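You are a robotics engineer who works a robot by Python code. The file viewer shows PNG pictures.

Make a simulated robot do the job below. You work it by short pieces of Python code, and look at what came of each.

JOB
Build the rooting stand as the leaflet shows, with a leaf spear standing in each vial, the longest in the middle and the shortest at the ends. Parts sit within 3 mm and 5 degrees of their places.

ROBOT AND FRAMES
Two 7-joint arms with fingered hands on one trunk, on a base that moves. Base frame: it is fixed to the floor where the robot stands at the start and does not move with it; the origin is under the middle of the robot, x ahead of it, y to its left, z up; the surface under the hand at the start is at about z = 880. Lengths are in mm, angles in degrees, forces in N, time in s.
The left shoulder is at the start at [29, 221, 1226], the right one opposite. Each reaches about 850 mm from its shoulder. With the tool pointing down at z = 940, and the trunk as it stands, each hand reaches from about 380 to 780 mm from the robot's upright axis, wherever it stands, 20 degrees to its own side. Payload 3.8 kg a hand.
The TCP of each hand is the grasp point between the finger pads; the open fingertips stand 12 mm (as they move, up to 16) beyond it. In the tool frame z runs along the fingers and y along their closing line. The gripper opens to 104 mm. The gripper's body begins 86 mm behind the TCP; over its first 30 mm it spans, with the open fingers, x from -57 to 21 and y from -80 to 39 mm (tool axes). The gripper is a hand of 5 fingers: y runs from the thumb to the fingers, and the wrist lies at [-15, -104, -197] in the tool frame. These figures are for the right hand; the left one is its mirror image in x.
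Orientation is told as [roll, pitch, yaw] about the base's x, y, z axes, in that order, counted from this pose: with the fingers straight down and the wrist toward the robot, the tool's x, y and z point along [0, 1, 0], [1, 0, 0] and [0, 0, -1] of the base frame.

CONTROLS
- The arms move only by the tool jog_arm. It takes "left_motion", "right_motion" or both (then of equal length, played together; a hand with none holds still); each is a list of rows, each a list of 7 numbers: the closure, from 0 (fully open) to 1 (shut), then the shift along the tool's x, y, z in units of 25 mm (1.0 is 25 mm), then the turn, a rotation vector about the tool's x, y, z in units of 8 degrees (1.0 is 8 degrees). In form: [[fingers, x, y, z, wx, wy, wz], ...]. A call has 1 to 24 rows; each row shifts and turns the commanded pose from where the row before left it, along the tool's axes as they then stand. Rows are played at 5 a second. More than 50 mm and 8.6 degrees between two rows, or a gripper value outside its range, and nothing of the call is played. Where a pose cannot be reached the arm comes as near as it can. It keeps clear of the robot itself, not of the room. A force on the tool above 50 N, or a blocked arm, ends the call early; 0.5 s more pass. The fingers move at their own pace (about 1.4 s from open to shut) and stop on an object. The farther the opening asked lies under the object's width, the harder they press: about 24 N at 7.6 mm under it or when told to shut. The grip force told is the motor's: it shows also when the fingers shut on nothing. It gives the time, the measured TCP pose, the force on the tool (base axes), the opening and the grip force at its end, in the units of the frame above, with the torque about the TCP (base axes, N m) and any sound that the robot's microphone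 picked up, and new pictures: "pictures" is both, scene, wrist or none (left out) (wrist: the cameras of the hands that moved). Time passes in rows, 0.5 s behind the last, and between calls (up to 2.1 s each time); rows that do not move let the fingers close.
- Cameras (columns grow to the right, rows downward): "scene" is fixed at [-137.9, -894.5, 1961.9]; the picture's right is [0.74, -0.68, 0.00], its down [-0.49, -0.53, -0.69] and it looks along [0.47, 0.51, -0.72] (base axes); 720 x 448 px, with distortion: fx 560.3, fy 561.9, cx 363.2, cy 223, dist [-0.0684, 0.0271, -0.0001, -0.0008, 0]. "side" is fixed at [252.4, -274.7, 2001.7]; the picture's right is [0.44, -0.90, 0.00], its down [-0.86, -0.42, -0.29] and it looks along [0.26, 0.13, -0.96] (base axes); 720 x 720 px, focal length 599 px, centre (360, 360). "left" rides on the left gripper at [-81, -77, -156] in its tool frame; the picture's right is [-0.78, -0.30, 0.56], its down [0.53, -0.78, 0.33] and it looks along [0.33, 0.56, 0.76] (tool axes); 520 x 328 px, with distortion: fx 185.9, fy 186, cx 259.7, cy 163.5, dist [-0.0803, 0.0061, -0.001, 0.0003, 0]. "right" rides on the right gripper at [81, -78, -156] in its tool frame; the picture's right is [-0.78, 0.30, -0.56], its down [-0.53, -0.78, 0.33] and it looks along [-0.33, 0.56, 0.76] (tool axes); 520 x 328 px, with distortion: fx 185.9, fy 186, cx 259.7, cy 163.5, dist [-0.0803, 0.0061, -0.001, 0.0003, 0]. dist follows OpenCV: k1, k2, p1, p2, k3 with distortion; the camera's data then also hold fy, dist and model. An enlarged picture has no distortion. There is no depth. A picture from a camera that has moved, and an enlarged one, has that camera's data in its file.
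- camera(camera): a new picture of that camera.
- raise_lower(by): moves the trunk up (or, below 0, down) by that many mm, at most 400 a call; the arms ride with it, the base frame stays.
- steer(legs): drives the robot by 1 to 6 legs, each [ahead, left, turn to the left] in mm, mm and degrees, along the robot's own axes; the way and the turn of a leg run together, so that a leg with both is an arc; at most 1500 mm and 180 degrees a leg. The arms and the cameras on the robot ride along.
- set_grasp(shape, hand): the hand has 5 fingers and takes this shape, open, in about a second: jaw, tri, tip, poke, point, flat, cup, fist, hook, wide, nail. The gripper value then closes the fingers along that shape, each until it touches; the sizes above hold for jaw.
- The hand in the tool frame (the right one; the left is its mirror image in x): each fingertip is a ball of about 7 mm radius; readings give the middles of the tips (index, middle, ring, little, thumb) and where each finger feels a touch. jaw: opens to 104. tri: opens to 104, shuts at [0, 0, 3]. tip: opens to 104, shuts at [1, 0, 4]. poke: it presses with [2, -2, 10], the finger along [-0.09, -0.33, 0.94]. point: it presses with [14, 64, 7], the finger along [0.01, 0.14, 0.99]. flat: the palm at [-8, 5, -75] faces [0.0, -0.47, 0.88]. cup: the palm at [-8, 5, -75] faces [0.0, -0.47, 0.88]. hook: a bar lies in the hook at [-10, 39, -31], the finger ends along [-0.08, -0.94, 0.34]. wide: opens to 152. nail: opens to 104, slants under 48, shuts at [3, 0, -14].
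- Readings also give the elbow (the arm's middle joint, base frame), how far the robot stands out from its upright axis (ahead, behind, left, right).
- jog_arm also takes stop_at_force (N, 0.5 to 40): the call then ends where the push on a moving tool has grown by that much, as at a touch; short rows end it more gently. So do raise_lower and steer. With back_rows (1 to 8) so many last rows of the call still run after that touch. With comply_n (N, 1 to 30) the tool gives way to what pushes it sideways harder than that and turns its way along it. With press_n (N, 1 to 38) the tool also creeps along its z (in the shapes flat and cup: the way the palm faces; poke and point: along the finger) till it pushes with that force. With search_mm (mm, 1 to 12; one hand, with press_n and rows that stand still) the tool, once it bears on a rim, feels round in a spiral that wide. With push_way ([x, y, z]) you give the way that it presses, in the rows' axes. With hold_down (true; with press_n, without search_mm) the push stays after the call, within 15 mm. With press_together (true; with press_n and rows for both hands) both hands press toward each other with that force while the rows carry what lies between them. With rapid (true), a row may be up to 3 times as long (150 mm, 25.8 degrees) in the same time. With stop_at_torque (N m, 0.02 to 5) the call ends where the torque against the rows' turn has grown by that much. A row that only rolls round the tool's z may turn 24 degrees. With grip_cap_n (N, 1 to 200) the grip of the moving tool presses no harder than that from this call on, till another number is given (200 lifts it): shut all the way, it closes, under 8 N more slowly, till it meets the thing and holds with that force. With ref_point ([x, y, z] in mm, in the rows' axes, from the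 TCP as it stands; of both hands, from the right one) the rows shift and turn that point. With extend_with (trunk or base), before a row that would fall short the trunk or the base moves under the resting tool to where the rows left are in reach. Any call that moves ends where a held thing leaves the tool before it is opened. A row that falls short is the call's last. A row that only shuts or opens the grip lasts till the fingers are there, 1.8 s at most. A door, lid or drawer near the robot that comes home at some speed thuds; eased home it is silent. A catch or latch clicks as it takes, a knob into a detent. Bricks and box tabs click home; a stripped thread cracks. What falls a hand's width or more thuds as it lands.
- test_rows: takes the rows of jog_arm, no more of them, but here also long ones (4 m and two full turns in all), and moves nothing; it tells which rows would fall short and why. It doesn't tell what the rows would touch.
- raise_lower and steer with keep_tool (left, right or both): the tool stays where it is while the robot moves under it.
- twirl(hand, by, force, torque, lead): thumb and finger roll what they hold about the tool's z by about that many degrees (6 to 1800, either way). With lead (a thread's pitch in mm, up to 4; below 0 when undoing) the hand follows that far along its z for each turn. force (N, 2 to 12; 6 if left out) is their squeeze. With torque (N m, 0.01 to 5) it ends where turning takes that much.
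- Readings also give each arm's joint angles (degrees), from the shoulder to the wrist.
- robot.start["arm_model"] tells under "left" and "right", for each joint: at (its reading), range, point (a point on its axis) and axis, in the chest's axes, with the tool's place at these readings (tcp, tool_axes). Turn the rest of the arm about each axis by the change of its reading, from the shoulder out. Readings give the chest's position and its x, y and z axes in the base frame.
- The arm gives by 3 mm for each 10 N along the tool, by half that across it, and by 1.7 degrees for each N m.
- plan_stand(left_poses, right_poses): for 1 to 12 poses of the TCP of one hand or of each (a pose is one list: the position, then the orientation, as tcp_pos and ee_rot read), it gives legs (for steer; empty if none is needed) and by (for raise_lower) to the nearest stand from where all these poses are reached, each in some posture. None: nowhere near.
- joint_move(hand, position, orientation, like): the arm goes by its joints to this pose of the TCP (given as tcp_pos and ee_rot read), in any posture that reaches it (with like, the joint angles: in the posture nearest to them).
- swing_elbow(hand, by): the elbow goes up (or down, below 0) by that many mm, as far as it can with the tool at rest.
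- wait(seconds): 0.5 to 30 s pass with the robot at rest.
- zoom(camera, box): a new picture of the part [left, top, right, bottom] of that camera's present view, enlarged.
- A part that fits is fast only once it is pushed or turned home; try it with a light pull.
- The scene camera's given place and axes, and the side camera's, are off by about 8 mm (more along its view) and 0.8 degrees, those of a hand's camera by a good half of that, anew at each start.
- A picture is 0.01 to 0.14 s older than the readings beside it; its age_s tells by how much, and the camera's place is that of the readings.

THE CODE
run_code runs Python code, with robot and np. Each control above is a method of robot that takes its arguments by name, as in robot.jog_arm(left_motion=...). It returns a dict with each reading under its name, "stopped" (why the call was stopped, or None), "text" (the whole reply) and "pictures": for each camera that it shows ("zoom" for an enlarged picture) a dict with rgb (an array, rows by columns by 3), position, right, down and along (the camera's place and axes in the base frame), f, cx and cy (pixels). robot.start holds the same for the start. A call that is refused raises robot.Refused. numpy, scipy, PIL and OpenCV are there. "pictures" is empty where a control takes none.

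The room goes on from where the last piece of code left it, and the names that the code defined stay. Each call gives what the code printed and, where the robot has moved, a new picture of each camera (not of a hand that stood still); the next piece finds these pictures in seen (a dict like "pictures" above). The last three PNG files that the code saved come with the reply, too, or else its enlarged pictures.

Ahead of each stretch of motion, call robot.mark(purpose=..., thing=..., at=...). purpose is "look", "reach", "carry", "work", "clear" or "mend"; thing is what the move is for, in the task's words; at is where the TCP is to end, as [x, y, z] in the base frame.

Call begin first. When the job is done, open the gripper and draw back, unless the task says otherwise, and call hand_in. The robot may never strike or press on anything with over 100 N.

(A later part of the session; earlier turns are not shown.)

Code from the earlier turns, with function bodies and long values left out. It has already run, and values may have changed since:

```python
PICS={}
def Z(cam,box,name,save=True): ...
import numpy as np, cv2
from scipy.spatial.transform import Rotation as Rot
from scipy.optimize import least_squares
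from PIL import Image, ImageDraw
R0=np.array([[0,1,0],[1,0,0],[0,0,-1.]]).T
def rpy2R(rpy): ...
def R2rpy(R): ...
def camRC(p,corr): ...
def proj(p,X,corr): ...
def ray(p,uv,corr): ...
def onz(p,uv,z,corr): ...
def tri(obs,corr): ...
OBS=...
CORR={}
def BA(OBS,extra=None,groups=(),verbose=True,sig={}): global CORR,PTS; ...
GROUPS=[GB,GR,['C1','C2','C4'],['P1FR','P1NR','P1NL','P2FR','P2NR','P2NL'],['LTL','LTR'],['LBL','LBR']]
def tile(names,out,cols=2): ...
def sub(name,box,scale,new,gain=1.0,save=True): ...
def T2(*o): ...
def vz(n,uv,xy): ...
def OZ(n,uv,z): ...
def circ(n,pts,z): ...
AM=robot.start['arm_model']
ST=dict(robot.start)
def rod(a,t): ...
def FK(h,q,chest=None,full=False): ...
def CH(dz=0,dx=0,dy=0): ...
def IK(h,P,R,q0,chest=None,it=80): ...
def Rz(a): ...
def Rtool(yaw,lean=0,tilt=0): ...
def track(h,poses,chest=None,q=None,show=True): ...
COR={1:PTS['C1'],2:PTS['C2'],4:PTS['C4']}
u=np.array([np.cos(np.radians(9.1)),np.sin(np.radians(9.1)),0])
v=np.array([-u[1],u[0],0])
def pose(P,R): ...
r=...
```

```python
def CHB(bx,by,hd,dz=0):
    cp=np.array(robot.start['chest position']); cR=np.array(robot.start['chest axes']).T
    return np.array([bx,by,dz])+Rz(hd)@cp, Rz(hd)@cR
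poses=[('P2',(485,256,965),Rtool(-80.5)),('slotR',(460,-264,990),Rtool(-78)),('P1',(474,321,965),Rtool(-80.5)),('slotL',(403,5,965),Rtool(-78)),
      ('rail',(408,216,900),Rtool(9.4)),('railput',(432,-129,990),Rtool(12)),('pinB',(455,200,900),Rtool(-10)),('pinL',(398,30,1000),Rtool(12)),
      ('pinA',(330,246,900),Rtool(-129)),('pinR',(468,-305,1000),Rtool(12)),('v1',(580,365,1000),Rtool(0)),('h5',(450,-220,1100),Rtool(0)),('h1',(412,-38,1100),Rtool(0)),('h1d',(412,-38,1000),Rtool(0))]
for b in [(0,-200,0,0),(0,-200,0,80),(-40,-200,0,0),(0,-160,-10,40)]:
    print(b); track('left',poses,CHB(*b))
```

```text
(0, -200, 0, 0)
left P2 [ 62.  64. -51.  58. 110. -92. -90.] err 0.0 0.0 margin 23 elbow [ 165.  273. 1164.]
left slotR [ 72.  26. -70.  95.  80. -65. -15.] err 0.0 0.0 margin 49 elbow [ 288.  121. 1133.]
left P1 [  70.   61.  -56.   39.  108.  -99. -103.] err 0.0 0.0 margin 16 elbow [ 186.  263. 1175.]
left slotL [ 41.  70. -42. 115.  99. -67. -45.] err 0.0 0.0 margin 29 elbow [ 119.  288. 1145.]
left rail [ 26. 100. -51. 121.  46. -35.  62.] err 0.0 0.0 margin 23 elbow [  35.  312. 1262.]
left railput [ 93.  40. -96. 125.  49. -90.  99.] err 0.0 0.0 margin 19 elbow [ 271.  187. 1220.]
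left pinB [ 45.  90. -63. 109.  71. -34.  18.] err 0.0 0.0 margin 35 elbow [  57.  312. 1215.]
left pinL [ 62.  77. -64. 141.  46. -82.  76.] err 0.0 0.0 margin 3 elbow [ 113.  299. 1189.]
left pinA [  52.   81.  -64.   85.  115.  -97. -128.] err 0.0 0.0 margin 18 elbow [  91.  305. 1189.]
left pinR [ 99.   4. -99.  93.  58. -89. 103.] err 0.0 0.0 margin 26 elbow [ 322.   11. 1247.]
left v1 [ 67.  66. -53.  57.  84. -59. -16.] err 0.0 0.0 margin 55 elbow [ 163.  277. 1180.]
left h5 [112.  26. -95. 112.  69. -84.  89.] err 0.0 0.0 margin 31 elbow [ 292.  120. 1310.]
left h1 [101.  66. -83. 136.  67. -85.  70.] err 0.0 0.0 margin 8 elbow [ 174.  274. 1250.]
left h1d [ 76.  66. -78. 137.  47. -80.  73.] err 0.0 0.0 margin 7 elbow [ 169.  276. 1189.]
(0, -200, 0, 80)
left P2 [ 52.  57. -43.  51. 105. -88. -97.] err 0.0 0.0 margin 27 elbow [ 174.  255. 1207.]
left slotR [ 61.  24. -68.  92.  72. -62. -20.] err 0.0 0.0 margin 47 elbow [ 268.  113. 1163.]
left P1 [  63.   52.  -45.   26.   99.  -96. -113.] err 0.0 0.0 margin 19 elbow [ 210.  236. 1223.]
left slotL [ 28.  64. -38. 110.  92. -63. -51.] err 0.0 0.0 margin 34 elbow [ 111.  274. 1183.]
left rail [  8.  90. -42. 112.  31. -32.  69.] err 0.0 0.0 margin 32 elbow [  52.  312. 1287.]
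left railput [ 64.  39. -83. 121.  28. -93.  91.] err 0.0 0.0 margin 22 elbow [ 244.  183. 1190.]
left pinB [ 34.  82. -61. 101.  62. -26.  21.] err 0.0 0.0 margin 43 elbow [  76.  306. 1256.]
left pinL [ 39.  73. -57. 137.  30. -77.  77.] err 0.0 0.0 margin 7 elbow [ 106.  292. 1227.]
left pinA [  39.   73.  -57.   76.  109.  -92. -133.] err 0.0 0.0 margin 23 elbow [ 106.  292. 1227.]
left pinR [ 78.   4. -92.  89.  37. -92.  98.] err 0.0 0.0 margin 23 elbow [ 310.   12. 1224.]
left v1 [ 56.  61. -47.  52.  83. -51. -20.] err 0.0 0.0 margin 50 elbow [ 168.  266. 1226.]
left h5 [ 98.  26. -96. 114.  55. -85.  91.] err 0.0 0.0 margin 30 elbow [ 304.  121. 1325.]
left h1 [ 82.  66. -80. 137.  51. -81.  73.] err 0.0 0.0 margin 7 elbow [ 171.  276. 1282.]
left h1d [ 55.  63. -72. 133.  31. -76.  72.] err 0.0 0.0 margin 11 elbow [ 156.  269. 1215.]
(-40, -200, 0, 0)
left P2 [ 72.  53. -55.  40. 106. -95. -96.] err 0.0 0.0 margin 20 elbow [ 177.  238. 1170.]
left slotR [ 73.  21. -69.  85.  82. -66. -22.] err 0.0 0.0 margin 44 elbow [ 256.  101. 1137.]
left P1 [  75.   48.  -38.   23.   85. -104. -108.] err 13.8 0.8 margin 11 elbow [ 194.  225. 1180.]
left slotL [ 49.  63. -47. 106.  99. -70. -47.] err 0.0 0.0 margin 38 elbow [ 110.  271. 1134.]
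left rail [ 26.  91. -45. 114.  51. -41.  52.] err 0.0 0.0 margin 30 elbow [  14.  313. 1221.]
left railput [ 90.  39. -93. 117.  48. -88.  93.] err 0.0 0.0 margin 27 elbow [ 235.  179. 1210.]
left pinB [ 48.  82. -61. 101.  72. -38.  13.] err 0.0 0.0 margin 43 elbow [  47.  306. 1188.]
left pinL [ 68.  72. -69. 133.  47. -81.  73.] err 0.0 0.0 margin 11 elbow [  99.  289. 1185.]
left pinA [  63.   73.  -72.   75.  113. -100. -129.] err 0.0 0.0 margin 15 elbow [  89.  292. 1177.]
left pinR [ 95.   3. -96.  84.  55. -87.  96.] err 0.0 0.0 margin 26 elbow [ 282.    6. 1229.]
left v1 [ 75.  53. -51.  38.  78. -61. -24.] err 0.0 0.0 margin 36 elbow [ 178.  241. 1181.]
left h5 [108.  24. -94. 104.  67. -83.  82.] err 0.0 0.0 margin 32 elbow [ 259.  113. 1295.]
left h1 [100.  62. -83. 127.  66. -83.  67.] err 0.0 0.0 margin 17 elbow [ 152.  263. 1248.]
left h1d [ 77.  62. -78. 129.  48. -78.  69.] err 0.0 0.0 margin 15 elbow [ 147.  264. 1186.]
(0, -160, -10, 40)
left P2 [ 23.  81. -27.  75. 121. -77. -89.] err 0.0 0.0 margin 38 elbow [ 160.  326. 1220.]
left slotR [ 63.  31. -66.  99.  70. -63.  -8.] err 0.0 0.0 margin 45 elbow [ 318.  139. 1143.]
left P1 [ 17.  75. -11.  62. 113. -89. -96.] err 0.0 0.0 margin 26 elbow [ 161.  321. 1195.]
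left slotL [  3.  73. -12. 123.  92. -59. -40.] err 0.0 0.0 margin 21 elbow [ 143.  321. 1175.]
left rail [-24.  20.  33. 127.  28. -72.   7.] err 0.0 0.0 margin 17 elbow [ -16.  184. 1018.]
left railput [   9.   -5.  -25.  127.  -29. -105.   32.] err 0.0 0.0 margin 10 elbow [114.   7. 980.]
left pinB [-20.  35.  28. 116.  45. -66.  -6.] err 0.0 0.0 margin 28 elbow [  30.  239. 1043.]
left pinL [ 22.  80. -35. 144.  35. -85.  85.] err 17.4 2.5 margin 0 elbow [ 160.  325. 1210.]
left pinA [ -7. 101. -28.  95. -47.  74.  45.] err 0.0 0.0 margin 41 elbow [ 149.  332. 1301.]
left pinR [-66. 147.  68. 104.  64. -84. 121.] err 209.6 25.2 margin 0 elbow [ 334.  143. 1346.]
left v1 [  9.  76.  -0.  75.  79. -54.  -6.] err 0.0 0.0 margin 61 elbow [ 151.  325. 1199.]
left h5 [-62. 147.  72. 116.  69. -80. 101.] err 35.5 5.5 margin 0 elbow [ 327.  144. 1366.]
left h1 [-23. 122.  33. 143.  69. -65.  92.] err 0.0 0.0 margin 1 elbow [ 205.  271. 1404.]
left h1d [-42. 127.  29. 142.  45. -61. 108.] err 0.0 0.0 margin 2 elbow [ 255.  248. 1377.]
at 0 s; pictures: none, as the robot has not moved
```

```python
LOG=[]
def upd(r,show=None):
    global ST,LAST
    LAST=r
    for k,v in r.items():
        if k not in('pictures','text'): ST[k]=v
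    LOG.append({k:v for k,v in r.items() if k!='pictures'})
    if r.get('stopped'): print('STOPPED:',r['stopped'])
    for h in (show or []):
        print(h,'P',ST[h+'_tcp_pos'],'rot',ST[h+'_ee_rot'],'F',ST[h+'_ft_force'],'T',ST[h+'_ft_torque'],'w',ST[h+'_width'],'g',ST[h+'_finger_force'],'q',np.round(ST[h+'_joint angles']).tolist())
    known=set(robot.start.keys())
    ex={k:v for k,v in r.items() if k not in known}
    if ex and show: print('  extra',ex)
    return r
def cur(h): return np.array(ST[h+'_tcp_pos'],float),rpy2R(ST[h+'_ee_rot'])
GRIP={'left':0.0,'right':0.0}
def plan(h,wps,v=42,w=7.8,blend=30,n=None,start=None,vend=0.25):
    "wps: list of (P,R,closure); None keeps the value. Gives dense poses on a rounded path with eased ends."
    P,R=start if start else cur(h); c=GRIP[h]; K=[(P,R,c)]
    for p,r,cc in wps:
        P=np.array(p,float) if p is not None else P; R=r if r is not None else R; c=cc if cc is not None else c
        K.append((P,R,c))
    # dense polyline in (pos, quat, closure)
    D=[];S=[0]
    for (p0,r0,c0),(p1,r1,c1) in zip(K[:-1],K[1:]):
        rv=Rot.from_matrix(r1@r0.T).as_rotvec(); L=max(np.linalg.norm(p1-p0)/v,np.degrees(np.linalg.norm(rv))/w,1e-3)
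        m=max(2,int(L*40))
        for s in np.arange(m)/m: D.append(np.r_[p0+(p1-p0)*s,Rot.from_matrix(Rot.from_rotvec(rv*s).as_matrix()@r0).as_quat(),c0+(c1-c0)*s])
    D.append(np.r_[K[-1][0],Rot.from_matrix(K[-1][1]).as_quat(),K[-1][2]]); D=np.array(D)
    for i in range(1,len(D)):
        if D[i,3:7]@D[i-1,3:7]<0: D[i,3:7]*=-1
    k=int(blend/v*40)
    if len(K)>2 and k>1:
        cs=np.vstack([np.zeros(8),np.cumsum(D,0)]); E=D.copy()
        for i in range(len(D)):
            kk=min(k,i,len(D)-1-i); E[i]=(cs[i+kk+1]-cs[i-kk])/(2*kk+1)
        D=E
    Q=Rot.from_quat(D[:,3:7]); ds=np.maximum(np.linalg.norm(np.diff(D[:,:3],axis=0),axis=1)/v,np.degrees((Q[1:]*Q[:-1].inv()).magnitude())/w)+1e-9
    S=np.r_[0,np.cumsum(ds)]; L=S[-1]
    def prof(n):
        i=np.arange(n); return np.minimum(1,np.minimum(0.4+0.35*i,vend+0.25*(n-1-i)))
    if n is None:
        n=1
        while prof(n).sum()<L: n+=1
    s=np.cumsum(prof(n)); s=s/s[-1]*L
    X=np.array([np.interp(s,S,D[:,j]) for j in range(8)]).T
    return [(x[:3],Rot.from_quat(x[3:7]).as_matrix(),float(np.clip(x[7],0,1))) for x in X]
def torows(h,ps,start=None):
    P,R=start if start else cur(h); rows=[]
    for p,r,c in ps:
        rows.append([c]+list(R.T@(p-P)/25)+list(np.degrees(Rot.from_matrix(R.T@r).as_rotvec())/8)); P,R=p,r
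    return [[float(x) for x in r] for r in rows]
def go(left=None,right=None,test=False,pk={},quiet=False,**kw):
    W={h:w for h,w in (('left',left),('right',right)) if w}
    n=max(len(plan(h,w,**pk)) for h,w in W.items())
    rows={h:torows(h,plan(h,w,**dict(pk,n=n))) for h,w in W.items()}
    if test:
        for h in rows:
            rr=rows[h]
            if n>24: rr=torows(h,plan(h,W[h],**dict(pk,n=24)))
            print(h,n,'rows:',robot.test_rows(**{h+'_motion':rr})['text'])
        return
    m=-(-n//24); k=-(-n//m)
    for i in range(0,n,k):
        r=robot.jog_arm(**{h+'_motion':rows[h][i:i+k] for h in rows},**kw)
        for h in rows: GRIP[h]=rows[h][i:i+k][-1][0]
        upd(r,[] if (quiet or (i+k<n and not r.get('stopped'))) else list(rows))
        if r.get('stopped'): break
    return r
def grip(h,c,n=1,**kw):
    r=robot.jog_arm(**{h+'_motion':[[c,0,0,0,0,0,0]]*n},**kw); GRIP[h]=c; return upd(r,[h])
def cw(w): return 1-w/104.
def mark(p,t,at): robot.mark(purpose=p,thing=t,at=[float(x) for x in at])
mark('reach','first post (step to the middle of the stand)',[547,-2,1146])
r=upd(robot.steer(legs=[[-25,-170,0]]),['left','right'])
r=upd(robot.set_grasp(shape='tri',hand='left'))
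print(r['text'])
```

```text
left P [547.5, -2.4, 1146.2] rot [0.0, 0.0, -0.1] F [-0.2, 0.4, -0.8] T [0.03, 0.01, 0.0] w 103.5 g 0.0 q [83.0, 42.0, -57.0, 97.0, 57.0, -91.0, 45.0]
right P [468.7, -419.3, 1140.2] rot [0.0, 0.0, -0.2] F [-0.4, 0.8, 0.9] T [-0.04, -0.01, -0.01] w 103.7 g 0.1 q [67.0, 59.0, -38.0, 116.0, -119.0, 94.0, -138.0]
clock: 3.2
left_tcp_pos: [547.5, -2.5, 1146.3]
left_ee_rot: [0.0, 0.0, -0.1]
left_ft_force: [-0.4, -0.6, -0.2]
left_ft_torque: [-0.01, 0.01, 0.01]
left_width: 102.3
left_finger_force: 0.2
left_shape: tri
left_fingertips: [[-9.2, 57.7, 2.4], [8.2, 59.3, 3.6], [25.6, -7.4, -51.7], [36.9, -9.1, -56.5], [-0.7, -59.5, 2.0]]
left_joint angles: [83.3, 41.7, -57.1, 97.1, 56.6, -91.4, 44.8]
left_elbow: [236.4, 229.1, 1200.2]
right_tcp_pos: [468.8, -419.5, 1140.1]
right_ee_rot: [0.0, 0.0, -0.2]
right_ft_force: [-0.2, 0.5, 0.5]
right_ft_torque: [-0.02, -0.01, -0.03]
right_width: 103.7
right_finger_force: 0.1
right_shape: jaw
right_fingertips: [[6.3, 57.8, 3.2], [-10.9, 59.2, 3.6], [-28.4, 59.1, -0.9], [-42.4, 57.1, -19.7], [-0.4, -58.4, 1.8]]
right_joint angles: [66.6, 58.8, -38.4, 115.8, -118.7, 94.5, -138.4]
right_elbow: [162.4, -632.9, 1171.0]
trunk travel left (down, up): [-300.0, 156.0]
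robot x, y, heading: [-25.4, -170.3, -0.1]
stands out: [648.0, 346.0, 476.0, 541.0]
chest position: [-37.1, -168.9, 1230.1]
chest axes: [[0.9978, -0.0014, -0.066], [0.0015, 1.0, 0.0001], [0.066, -0.0002, 0.9978]]
at 3 s; pictures: scene, right, left, side
```

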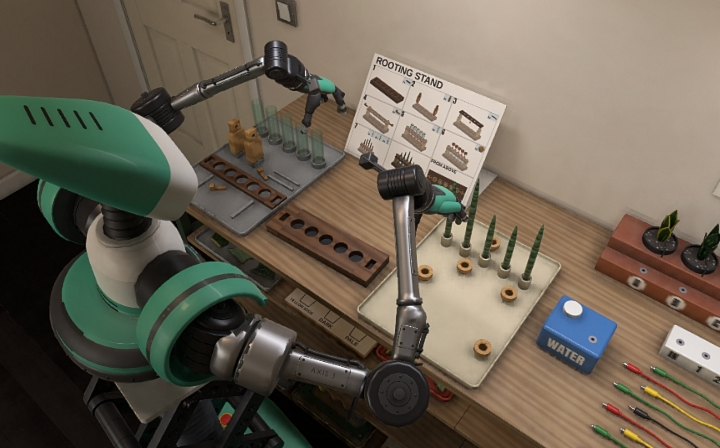

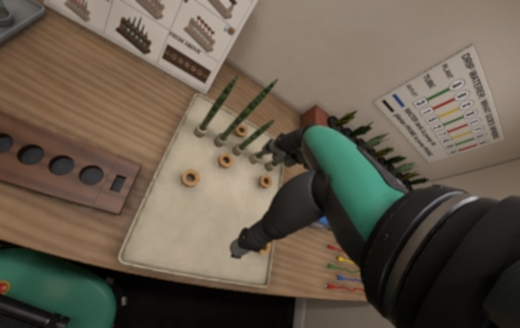

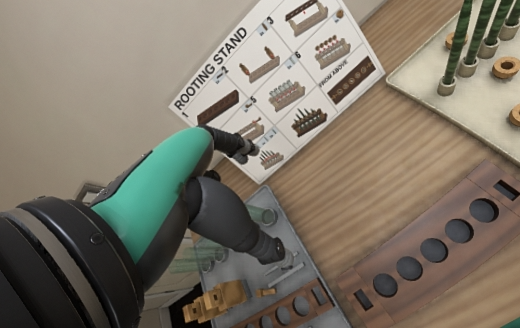

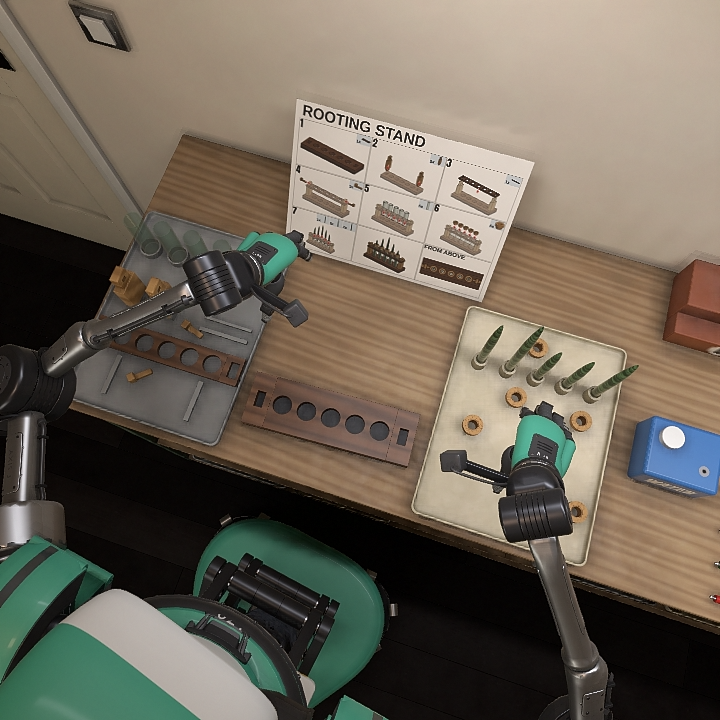

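```python
Z('side',[320,370,440,490],'s_baseR2')
Z('left',[330,230,450,325],'l2_baseL',save=False); Z('left',[430,140,520,240],'l2_baseR',save=False)
Z('left',[160,0,400,190],'l2_leaf',save=False); Z('left',[170,255,290,328],'l2_posts',save=False)
Z('right',[40,130,160,230],'r2_base',save=False); Z('right',[170,65,290,200],'r2_sp',save=False)
tile(['l2_baseL','l2_baseR','l2_leaf','l2_posts','r2_base','r2_sp'],'t1')
Z('side',[115,200,235,320],'s_vials2')
```

```text
s_baseR2 (720, 720, 3) 3591.7 240.0 -60.0
l2_baseL (327, 520, 3) 479.6 -128.2 -175.7
l2_baseR (327, 520, 3) 489.7 -409.9 73.6
l2_leaf (327, 520, 3) 286.1 222.2 284.2
l2_posts (327, 520, 3) 694.6 383.7 -350.0
r2_base (327, 520, 3) 524.9 766.0 107.4
r2_sp (327, 520, 3) 434.7 333.1 239.8
s_vials2 (720, 720, 3) 3591.7 1470.0 960.0
at 3 s; pictures: s_baseR2.png, t1.png, s_vials2.png
```

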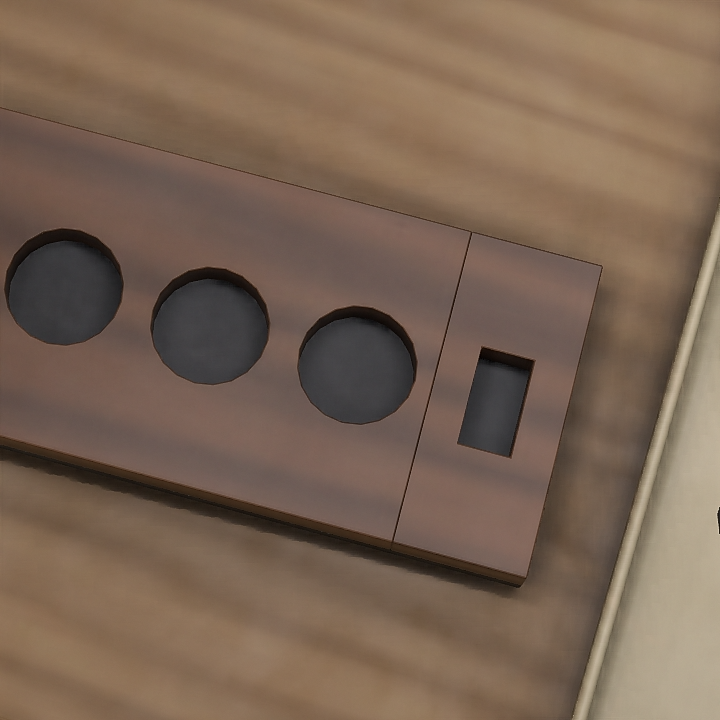

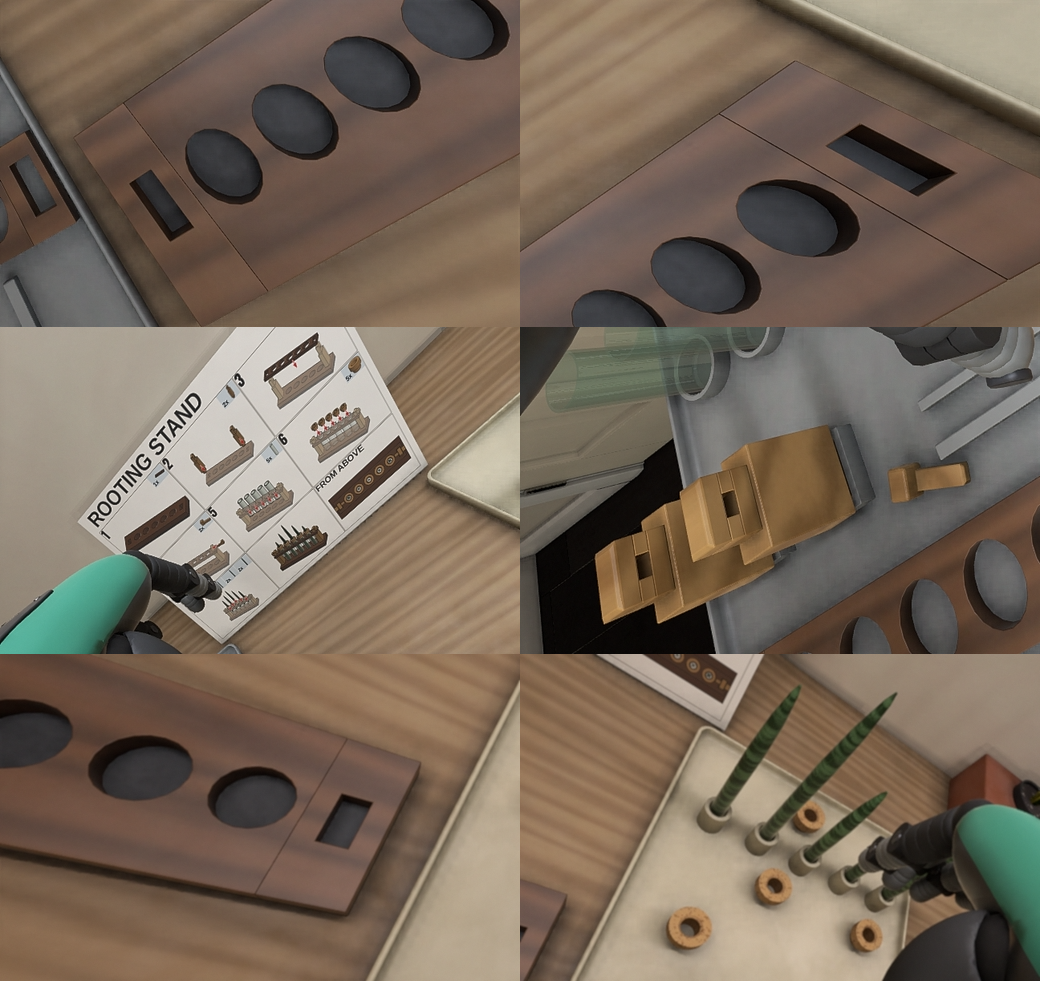

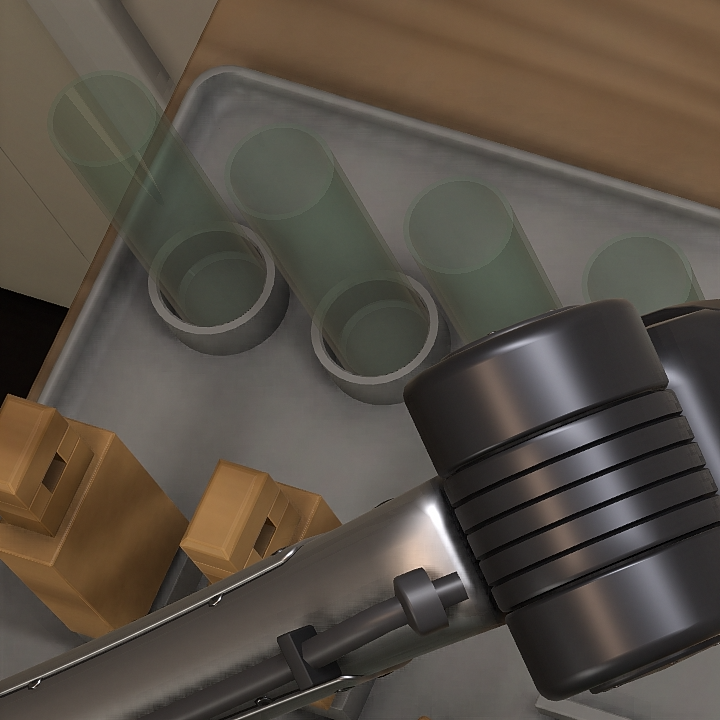

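```python
OBS.update({
'l2_baseL':dict(BFL=(75,137),BSFL=(124,104),BNL=(201,324),BSNL=(268,291),LS_FL=(129,181),LS_FR=(151,168),LS_NR=(194,228),LS_NL=(171,241)),
'l2_baseR':dict(BFR=(276,61),BSFR=(200,114),BSNR=(488,280),RS_FL=(306,146),RS_FR=(340,124),RS_NR=(437,173),RS_NL=(398,196)),
'l2_leaf':dict(LTL=(78,194),LBR=(428,139),LBL=(220,316)),
'r2_base':dict(BSFR=(346,84),BFR=(419,107),BSNR=(255,240),BNR=(346,258),RS_FL=(341,139),RS_FR=(374,148),RS_NR=(348,193),RS_NL=(315,186)),
'r2_sp':dict(T1=(279,31),T2=(376,38),T3=(366,138),C1=(170,273),C2=(254,231),C4=(348,281),LBR=(205,74)),
's_baseR2':dict(BSFR=(471,232),BFR=(602,266),BNR=(526,577),BSNR=(393,541),RS_FL=(482,347),RS_FR=(535,361),RS_NR=(511,458),RS_NL=(457,443))})
s=BA(OBS,groups=GROUPS)
def mid(*k): return np.mean([PTS[x] for x in k],0)
def summary():
    global SL,SR,PA,PB,BYAW
    SL=mid('LS_FL','LS_FR','LS_NR','LS_NL'); SR=mid('RS_FL','RS_FR','RS_NR','RS_NL')
    PA=mid('P1FR','P1NL'); PB=mid('P2FR','P2NL'); d=SL-SR; BYAW=np.degrees(np.arctan2(-d[0],d[1]))
    print('slots',SL,SR,np.linalg.norm(d).round(2),'yaw',BYAW.round(2),'posts',PA,PB,[np.degrees(np.arctan2(*(PTS[a]-PTS[b])[[1,0]])).round(1) for a,b in(('P1FR','P1NR'),('P2FR','P2NR'))])
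summary()
WL=[((PB[0],PB[1],1075),Rtool(-80.5),cw(46)),((PB[0],PB[1],1040),None,None)]
WR=[((478,-600,1100),Rtool(45),0.0)]
go(left=WL,right=WR,test=True)
```

```text
leaf rms 0.46 []
c_leaf rms 0.49 []
r_leaf rms 0.95 [('LBR', [-2.1, 0.7])]
l_leaf rms 0.79 []
s_mid rms 0.55 [('RNR', [-1.8, 0.4])]
c_mid rms 0.44 []
r_baseL rms 0.75 []
r_baseR rms 0.86 [('BSNR', [-1.8, 0.9])]
c_baseR rms 0.39 []
base rms 0.24 []
l_mid rms 0.73 []
l_rail rms 0.68 []
s_posts rms 0.39 []
c_posts rms 0.79 [('P2NL', [-0.5, 1.6])]
s_spA rms 0.20 []
s_spB rms 0.13 []
c_sp rms 0.42 []
l2_baseL rms 1.09 [('BNL', [0.7, 2.8]), ('LS_FL', [0.3, 2.3])]
l2_baseR rms 0.52 []
l2_leaf rms 1.40 [('LBL', [2.1, 1.8])]
r2_base rms 1.17 [('BFR', [1.7, -0.4]), ('BSNR', [0.8, -2.4]), ('BNR', [-0.3, -2.1])]
r2_sp rms 0.80 []
s_baseR2 rms 0.53 []
{'scene': array([-1.92,  5.58, 15.23,  0.27, -0.04,  0.39]), 'side': array([ 6.54, -3.12,  6.74, -0.02, -0.24, -0.25]), 'left': array([-1.93,  1.02,  2.92,  0.37, -0.2 ,  0.32]), 'right': array([ 1.75,  0.91, -9.16, -0.21,  0.01,  0.33])}
sd LS_FL [2.35 1.86 2.68]
slots [405.01   6.18 910.65] [ 459.82 -262.05  910.6 ] 273.77 yaw 11.55 posts [477.02 324.12 978.45] [487.66 255.52 978.45] [np.float64(8.8), np.float64(9.8)]
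left 14 rows: every row is in reach
left fingertips at the last pose, as now bent (base frame): [[487.0, 197.0, 1038.0], [505.0, 199.0, 1037.0], [511.0, 267.0, 1093.0], [521.0, 270.0, 1097.0], [477.0, 314.0, 1039.0]]
right 14 rows: right hand would fall short: row 7, 8, 9, 10, 11, 12, 13 (row 7: joint 7 at its end (1 is at the shoulder); short by 14.0 mm and 4.0 degrees; another posture of the arm reaches the last pose; with extend_with the robot looks for a place from which the rows are in reach)
right fingertips at the last pose, as now bent (base frame): [[515.0, -554.0, 1098.0], [528.0, -565.0, 1097.0], [540.0, -577.0, 1101.0], [549.0, -589.0, 1120.0], [437.0, -641.0, 1099.0]]
at 3 s; pictures: scene, side
```

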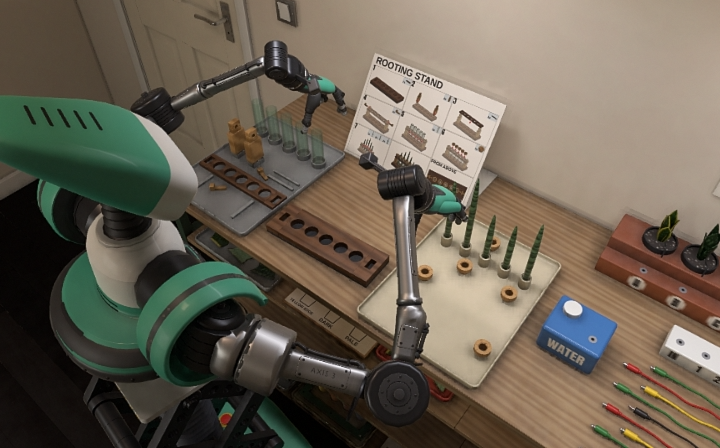

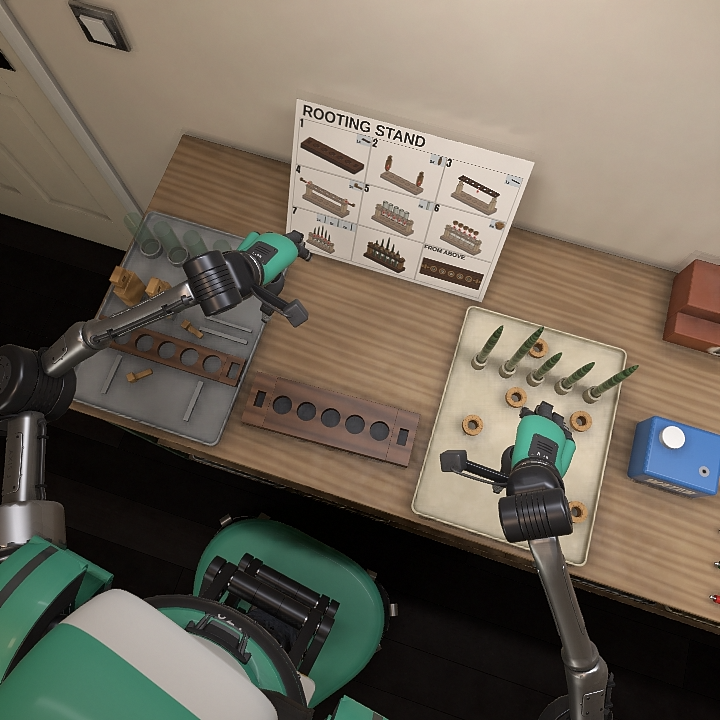

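```python
q0=np.array(ST['right_joint angles'])
q1,e,er,mg,el=IK('right',np.array([478,-600,1100.]),Rtool(45),[66,59,-38,100,61,-94,0])
print(q1,e,er,mg,el)
for s in np.linspace(0,1,11):
    P,R,pts,_=FK('right',q0+(q1-q0)*s,None,True); print(P.round(0),'cam',(P+R@[81,-78,-156]).round(0),'wrist',pts[5].round(0))
```

```text
[ 64.51  73.4  -41.06  80.57 102.83 -81.   -41.16] 1.6077746776921858e-13 2.4375388816710658e-14 34.00411855781627 [ 101.75 -664.46 1197.21]
[ 468. -417. 1143.] cam [ 390. -336. 1299.] wrist [ 364. -432. 1340.]
[ 462. -336. 1166.] cam [ 397. -348. 1346.] wrist [ 377. -453. 1336.]
[ 459. -285. 1238.] cam [ 418. -391. 1393.] wrist [ 390. -475. 1332.]
[ 477. -289. 1335.] cam [ 450. -461. 1416.] wrist [ 400. -499. 1328.]
[ 521. -354. 1417.] cam [ 483. -542. 1399.] wrist [ 408. -523. 1324.]
[ 578. -461. 1445.] cam [ 501. -607. 1347.] wrist [ 415. -549. 1319.]
[ 624. -573. 1405.] cam [ 496. -641. 1278.] wrist [ 419. -575. 1315.]
[ 639. -653. 1312.] cam [ 470. -641. 1222.] wrist [ 421. -602. 1310.]
[ 615. -678. 1204.] cam [ 432. -619. 1199.] wrist [ 421. -629. 1306.]
[ 557. -652. 1125.] cam [ 395. -599. 1214.] wrist [ 419. -657. 1301.]
[ 478. -600. 1100.] cam [ 366. -598. 1256.] wrist [ 415. -685. 1297.]
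at 3 s; pictures: none, as the robot has not moved
```

```python
mark('clear','stand (right hand waits over the first cork)',[478,-600,1100])
try:
    r=upd(robot.joint_move(hand='right',position=[478,-600,1100],orientation=[0,0,45],like=[float(x) for x in q1]),['right'])
    ok=True
except robot.Refused as e:
    print('refused',e); ok=False
if ok:
    mark('reach','first post',[PB[0],PB[1],1040])
    go(left=WL); print(ST['left_fingertips'],ST['chest position'],ST['left_elbow'],ST['right_elbow'])
```

```text
right P [478.4, -599.6, 1099.9] rot [0.1, -0.1, 44.9] F [0.5, -0.1, -0.6] T [0.0, -0.04, 0.04] w 103.6 g 0.1 q [63.0, 73.0, -39.0, 81.0, 102.0, -82.0, -41.0]
left P [486.3, 254.5, 1040.1] rot [0.3, 0.0, -80.3] F [0.4, -0.2, 0.3] T [0.04, -0.02, 0.03] w 45.6 g 0.1 q [68.0, 58.0, -43.0, 59.0, 103.0, -100.0, -81.0]
  extra {"left joints allow a turn about the tool's z of": [30.0, -250.0]}
[[-7.8, 30.1, 4.6], [9.0, 30.1, 4.1], [25.1, -6.5, -55.4], [36.0, -8.2, -62.1], [-0.4, -30.6, 2.6]] [-35.0, -169.7, 1229.8] [170.1, 288.7, 1173.6] [101.1, -668.4, 1194.3]
at 12 s; pictures: scene, right, left, side
```

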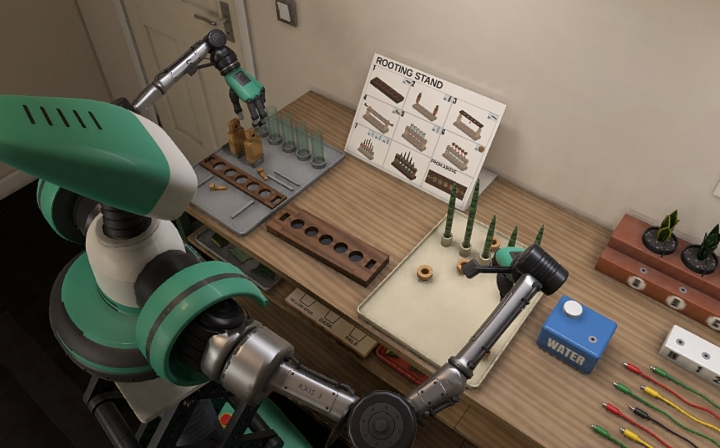

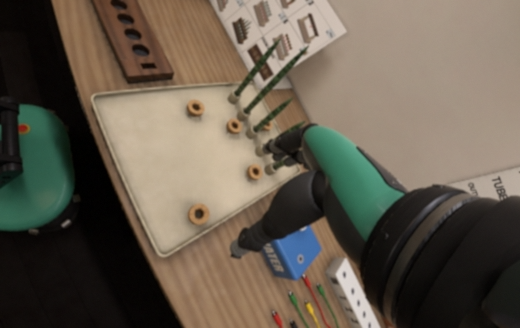

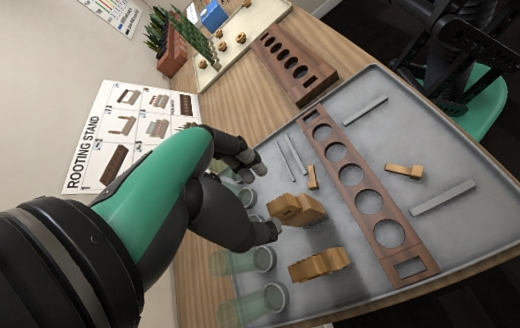

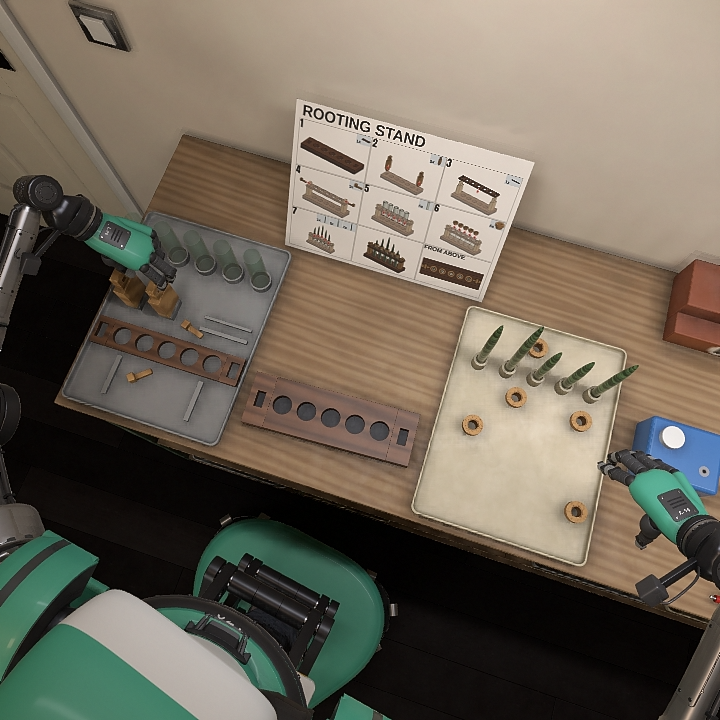

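```python
Z('left',[245,20,355,135],'l3_base',save=False); Z('left',[360,225,450,295],'l3_railL',save=False)
Z('left',[230,150,350,240],'l3_post',save=False); Z('left',[50,65,210,205],'l3_leaf',save=False)
Z('right',[90,0,200,90],'r3_base',save=False); Z('right',[170,20,350,230],'r3_sp',save=False)
tile(['l3_base','l3_railL','l3_post','l3_leaf','r3_base','r3_sp'],'t1')
Z('scene',[205,65,295,175],'c3_hand')
def overlay(name,pts,out,segs=(),gain=1.0,r=3):
    p=PICS[name]; im=Image.fromarray(np.clip(p['rgb']*gain,0,255).astype(np.uint8)); d=ImageDraw.Draw(im)
    for X in pts:
        u,v=proj(p,np.array(X[:3]),CORR)[0]-0.5
        rr=r
        if len(X)>3:
            R,C=camRC(p,CORR); rr=X[3]*p['f']/((np.array(X[:3])-C)@R[:,2])
        d.ellipse([u-rr,v-rr,u+rr,v+rr],outline=(255,0,0))
    for sg in segs:
        d.line([tuple(x) for x in proj(p,np.array(sg),CORR)-0.5],fill=(0,255,255))
    if out: im.save(out+'.png')
    return im
def tips(h):
    P,R=cur(h); return [np.r_[P+R@t,7] for t in np.array(ST[h+'_fingertips'])]
tile([overlay('c3_hand',tips('left'),None,gain=1.5),overlay('l3_post',tips('left'),None,gain=1.3)],'t2',1)
TIPS3=tips('left')
```

```text
l3_base (327, 520, 3) 484.2 146.5 401.7
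l3_railL (327, 520, 3) 675.2 -331.5 -231.4
l3_post (327, 520, 3) 655.4 148.4 48.1
l3_leaf (327, 520, 3) 376.2 557.9 231.0
r3_base (327, 520, 3) 525.9 627.1 539.3
r3_sp (327, 520, 3) 273.4 259.6 226.3
c3_hand (450, 720, 3) 2266.8 821.1 643.7
at 12 s; pictures: t1.png, c3_hand.png, t2.png
```

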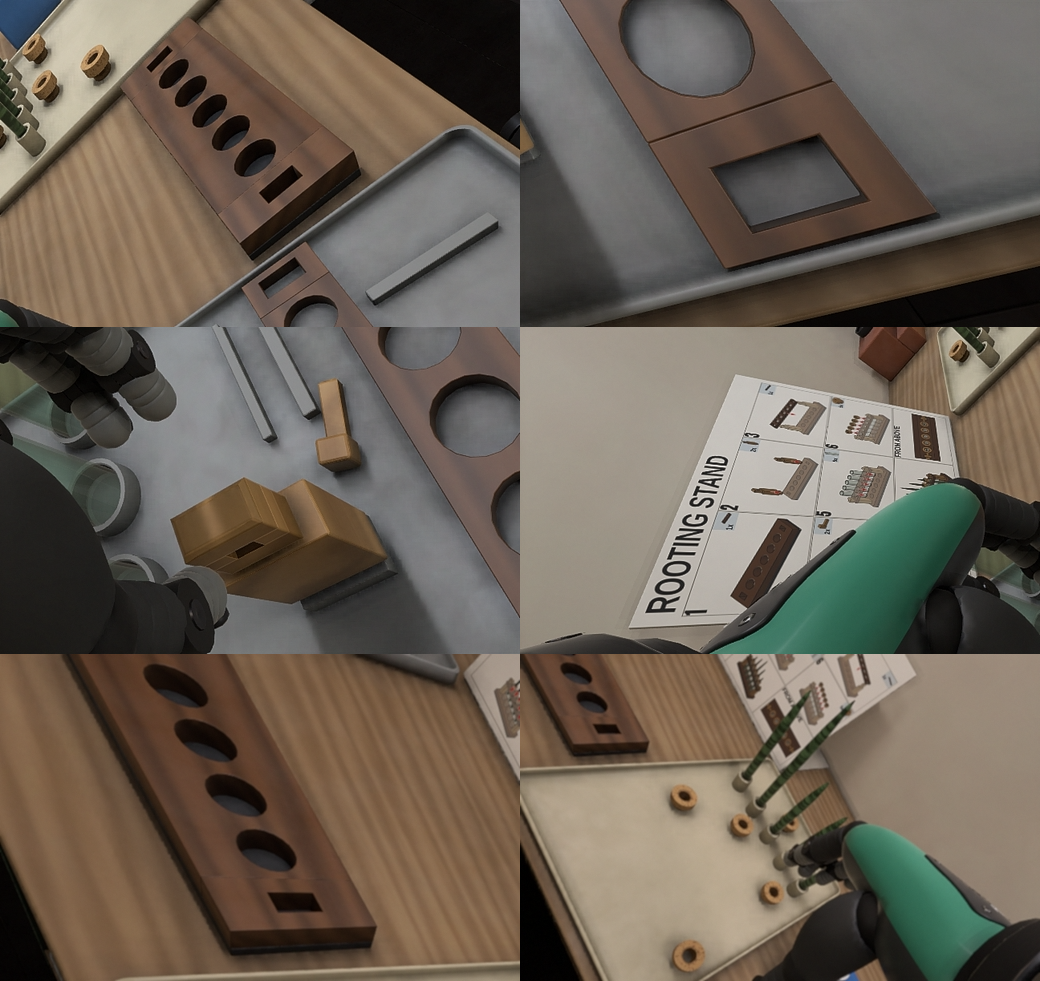

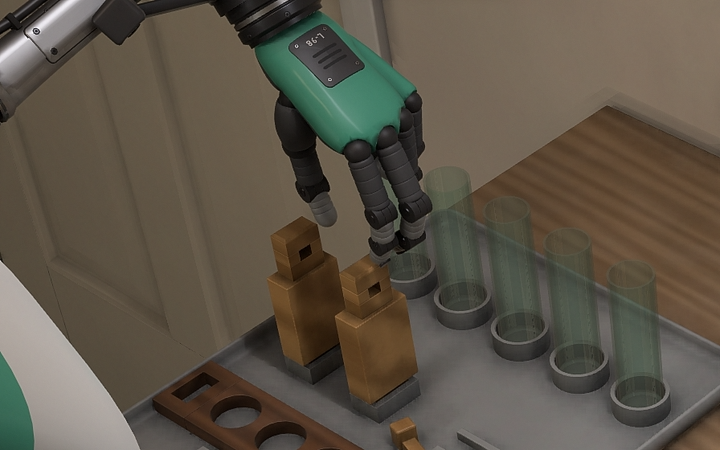

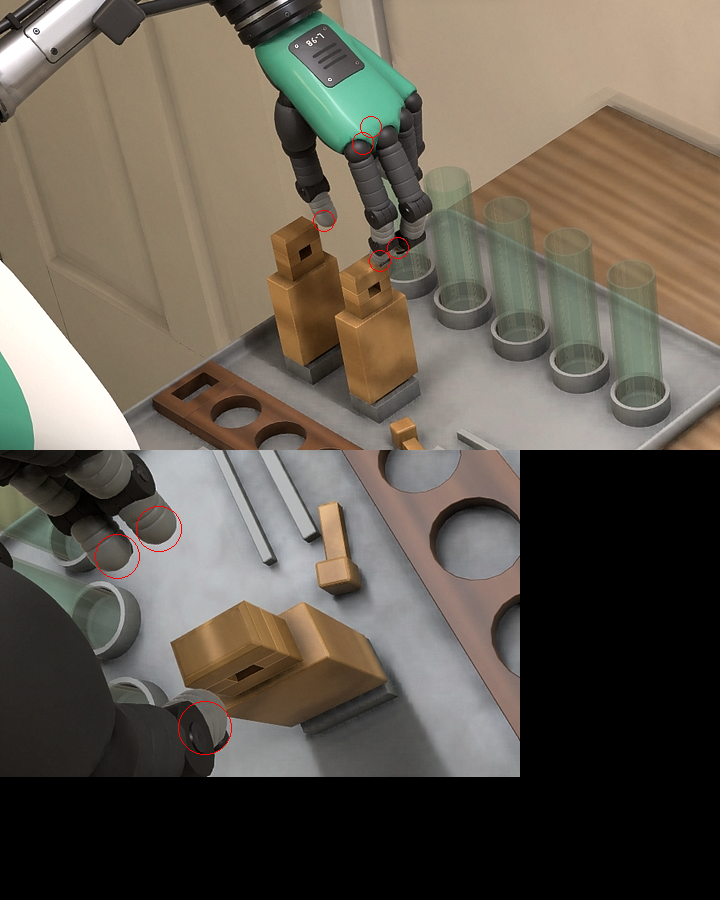

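```python
def stopkey(p): return (p['cam'],)+tuple(np.round(p['position'],1)) if p['cam'] in('left','right') else None
def camRC(p,corr):
    if '_R' not in p:
        R=np.array([p['right'],p['down'],p['along']],float).T
        U,_,V=np.linalg.svd(R); p['_R']=U@V; p['_k']=stopkey(p)
    R=p['_R']; c=corr.get(p['cam'],np.zeros(6))+corr.get(p['_k'],0)
    t=np.radians(c[3:6]); n=np.linalg.norm(t)
    return R@(rod(t/n,n) if n>0 else np.eye(3)),np.array(p['position'],float)+R@c[:3]
KNOWN=[]  # (picture, 3D point, uv, sigma px)
def BA(OBS,groups=(),verbose=True,sig={},extra=None):
    global CORR,PTS
    names={}
    for pn,d in OBS.items():
        for k,uv in d.items(): names.setdefault(k,[]).append((PICS[pn],uv))
    use=[k for k in names if len({tuple(p['position']) for p,_ in names[k]})>=2]
    X0=np.array([tri(names[k],CORR) for k in use]); idx={k:i for i,k in enumerate(use)}
    cams=['scene','side','left','right']+sorted({stopkey(PICS[pn]) for pn in list(OBS)+[k[0] for k in KNOWN]}-{None})
    S={'scene':[4,4,8,.5,.5,.5],'side':[4,4,8,.5,.5,.5],'left':[2.3,2.3,4.5,.28,.28,.28],'right':[2.3,2.3,4.5,.28,.28,.28]}
    n=6*len(cams)
    def res(x,rep=False):
        corr={c:x[6*i:6*i+6] for i,c in enumerate(cams)}; X=x[n:].reshape(-1,3); r=[]
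        for pn,d in OBS.items():
            ks=[k for k in d if k in idx]
            if not ks: continue
            e=proj(PICS[pn],X[[idx[k] for k in ks]],corr)-np.array([d[k] for k in ks])
            if rep and np.abs(e).max()>1.8: print(pn,'rms %.2f'%np.sqrt((e**2).mean()),[(k,ee.round(1).tolist()) for k,ee in zip(ks,e) if np.abs(ee).max()>1.8])
            r.append(e.ravel()/sig.get(pn,0.7))
        for pn,P,uv,sg in KNOWN:
            e=proj(PICS[pn],P,corr)[0]-uv; r.append(e/sg)
            if rep: print('known',pn,e)
        for c in cams: r.append(corr[c]/np.array(S.get(c,[.6,.6,.6,.1,.1,.1])))
        for g in groups:
            z=X[[idx[k] for k in g if k in idx],2]; r.append((z-z.mean())/0.15)
        if extra: r.append(np.ravel(extra(corr,{k:X[i] for k,i in idx.items()})))
        return np.concatenate(r)
    x0=np.concatenate([np.concatenate([CORR.get(c,np.zeros(6)) for c in cams]),X0.ravel()])
    s=least_squares(res,x0,loss='soft_l1',f_scale=2.0,x_scale='jac',max_nfev=25)
    CORR={c:s.x[6*i:6*i+6] for i,c in enumerate(cams)}
    PTS={k:s.x[n:].reshape(-1,3)[i] for k,i in idx.items()}
    if verbose:
        res(s.x,True)
        for c in cams: print(c,CORR[c])
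        cov=np.linalg.inv(s.jac.T@s.jac); i=n+3*idx['LS_FL']; print('sd LS_FL',np.sqrt(np.diag(cov)[i:i+3]))
    return s
OBS.update({
'l3_base':dict(BFL=(243,246),BNL=(354,150),LS_FL=(267,205),LS_FR=(258,192),LS_NR=(291,166),LS_NL=(303,178),BNR=(193,20),BFR=(121,92),RFR=(242,289),RNR=(306,243),C1=(94,58)),
'l3_railL':dict(RL_FL=(229,231),RL_FR=(188,167),RL_NR=(302,133),RL_NL=(349,200),RSFL=(131,142),RSNL=(311,81),RNL=(420,214),RFL=(208,268)),
'l3_post':dict(P2NR=(303,152),P2NL=(331,211)),
'l3_leaf':dict(LTR=(216,47),LTL=(109,301),LBR=(428,90)),
'r3_base':dict(BNR=(231,277),BFR=(376,271),RS_NR=(276,258),RS_FR=(323,258),RS_FL=(314,240),RS_NL=(268,239)),
'r3_sp':dict(T1=(289,38),T2=(333,47),T3=(309,128),C1=(165,141),C2=(222,169),C4=(252,237))})
import time; t=time.time()
s=BA(OBS,groups=GROUPS); summary(); print(time.time()-t)
sub('l3_post',(60,20,260,320),3,'l3_f',1.5,save=False); sub('c3_hand',(280,170,460,290),4,'c3_f',1.5,save=False)
tile([overlay('l3_f',TIPS3,None),overlay('c3_f',TIPS3,None)],'t2')
```

```text
r_baseL rms 0.62 [('BFL', [-1.9, 0.3])]
s_posts rms 1.20 [('P2NL', [-0.9, -3.1]), ('RL_FL', [3.6, 0.2]), ('RNL', [-3.0, -0.2])]
c_posts rms 1.14 [('RL_FL', [3.8, -0.4]), ('RL_FR', [2.1, -0.3])]
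l2_baseL rms 0.92 [('BNL', [0.8, 2.0])]
l2_leaf rms 1.41 [('LBR', [0.4, -2.2]), ('LBL', [2.2, 1.3])]
l3_base rms 1.81 [('BFL', [-2.7, -1.7]), ('LS_FL', [1.9, -0.1]), ('LS_FR', [1.2, 1.9]), ('BNR', [-5.1, -1.5]), ('BFR', [-0.4, -3.7])]
l3_railL rms 0.99 [('RL_FL', [2.1, 0.7]), ('RL_FR', [2.0, 0.4]), ('RL_NR', [-2.1, -0.0])]
l3_post rms 1.00 [('P2NL', [-0.1, -1.9])]
scene [-1.24  4.17  9.54  0.11 -0.05  0.24]
side [ 4.12 -5.16  3.95 -0.21 -0.07 -0.43]
left [-1.58  1.4   3.27  0.22 -0.07  0.15]
right [ 1.49  2.05 -9.02 -0.15  0.19  0.12]
('left', np.float64(392.5), np.float64(317.0), np.float64(1196.4)) [-0.05 -0.12 -0.11  0.04 -0.01  0.01]
('left', np.float64(469.6), np.float64(-83.3), np.float64(1302.6)) [ 0.03  0.37  0.21 -0.03  0.02 -0.04]
('left', np.float64(494.1), np.float64(87.2), np.float64(1301.9)) [-0.08 -0.15 -0.04  0.02 -0.01  0.06]
('right', np.float64(366.4), np.float64(-596.3), np.float64(1254.8)) [ 0.49 -0.02 -0.49  0.04  0.07 -0.01]
('right', np.float64(392.2), np.float64(-335.5), np.float64(1295.2)) [ 0.26 -0.19  0.   -0.03  0.05  0.06]
('right', np.float64(418.0), np.float64(-166.9), np.float64(1296.4)) [-0.71  0.35  0.35 -0.04 -0.1  -0.04]
sd LS_FL [0.83 0.73 2.37]
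slots [403.44   4.97 908.38] [ 459.28 -264.03  908.34] 274.74 yaw 11.73 posts [475.18 324.57 974.98] [486.35 256.28 974.91] [np.float64(8.8), np.float64(10.0)]
5.288393259048462
at 12 s; pictures: t2.png
```

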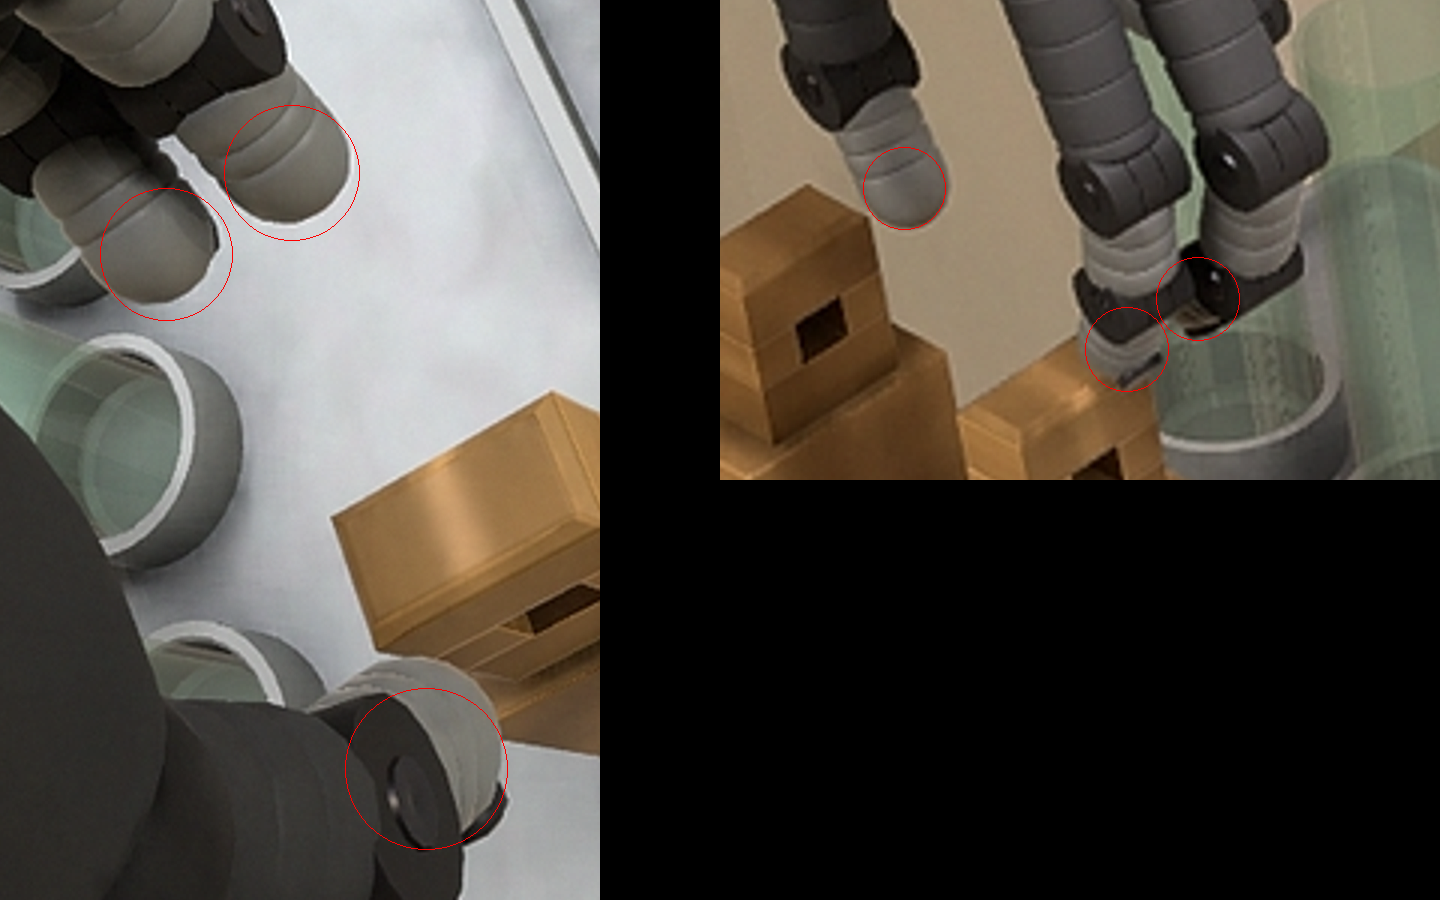

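```python
def intool(n,uv,h='left',x=0,pose=None):
    P,R=pose or cur(h); C,d=ray(PICS[n],uv,CORR); C=R.T@(C-P); d=R.T@d; return C+d*(x-C[0])/d[0]
for nm,uv in [('tip',(326,217)),('IP',(313,187)),('prox',(305,160)),('MCP',(297,132)),('base',(291,105))]: print(nm,intool('c3_hand',uv))
for nm,uv in [('DIP',(384,245)),('PIP',(381,214)),('MCP',(358,152))]: print(nm,intool('c3_hand',uv,x=-8))
```

```text
tip [  0.   -31.34   2.91]
IP [  0.   -38.92 -18.43]
prox [  0.   -41.65 -39.01]
MCP [  0.   -44.12 -60.09]
base [  0.   -44.63 -80.76]
DIP [-8.  34.9 -7.9]
PIP [ -8.    37.51 -34.  ]
MCP [ -8.    25.54 -77.23]
at 12 s; pictures: none, as the robot has not moved
```

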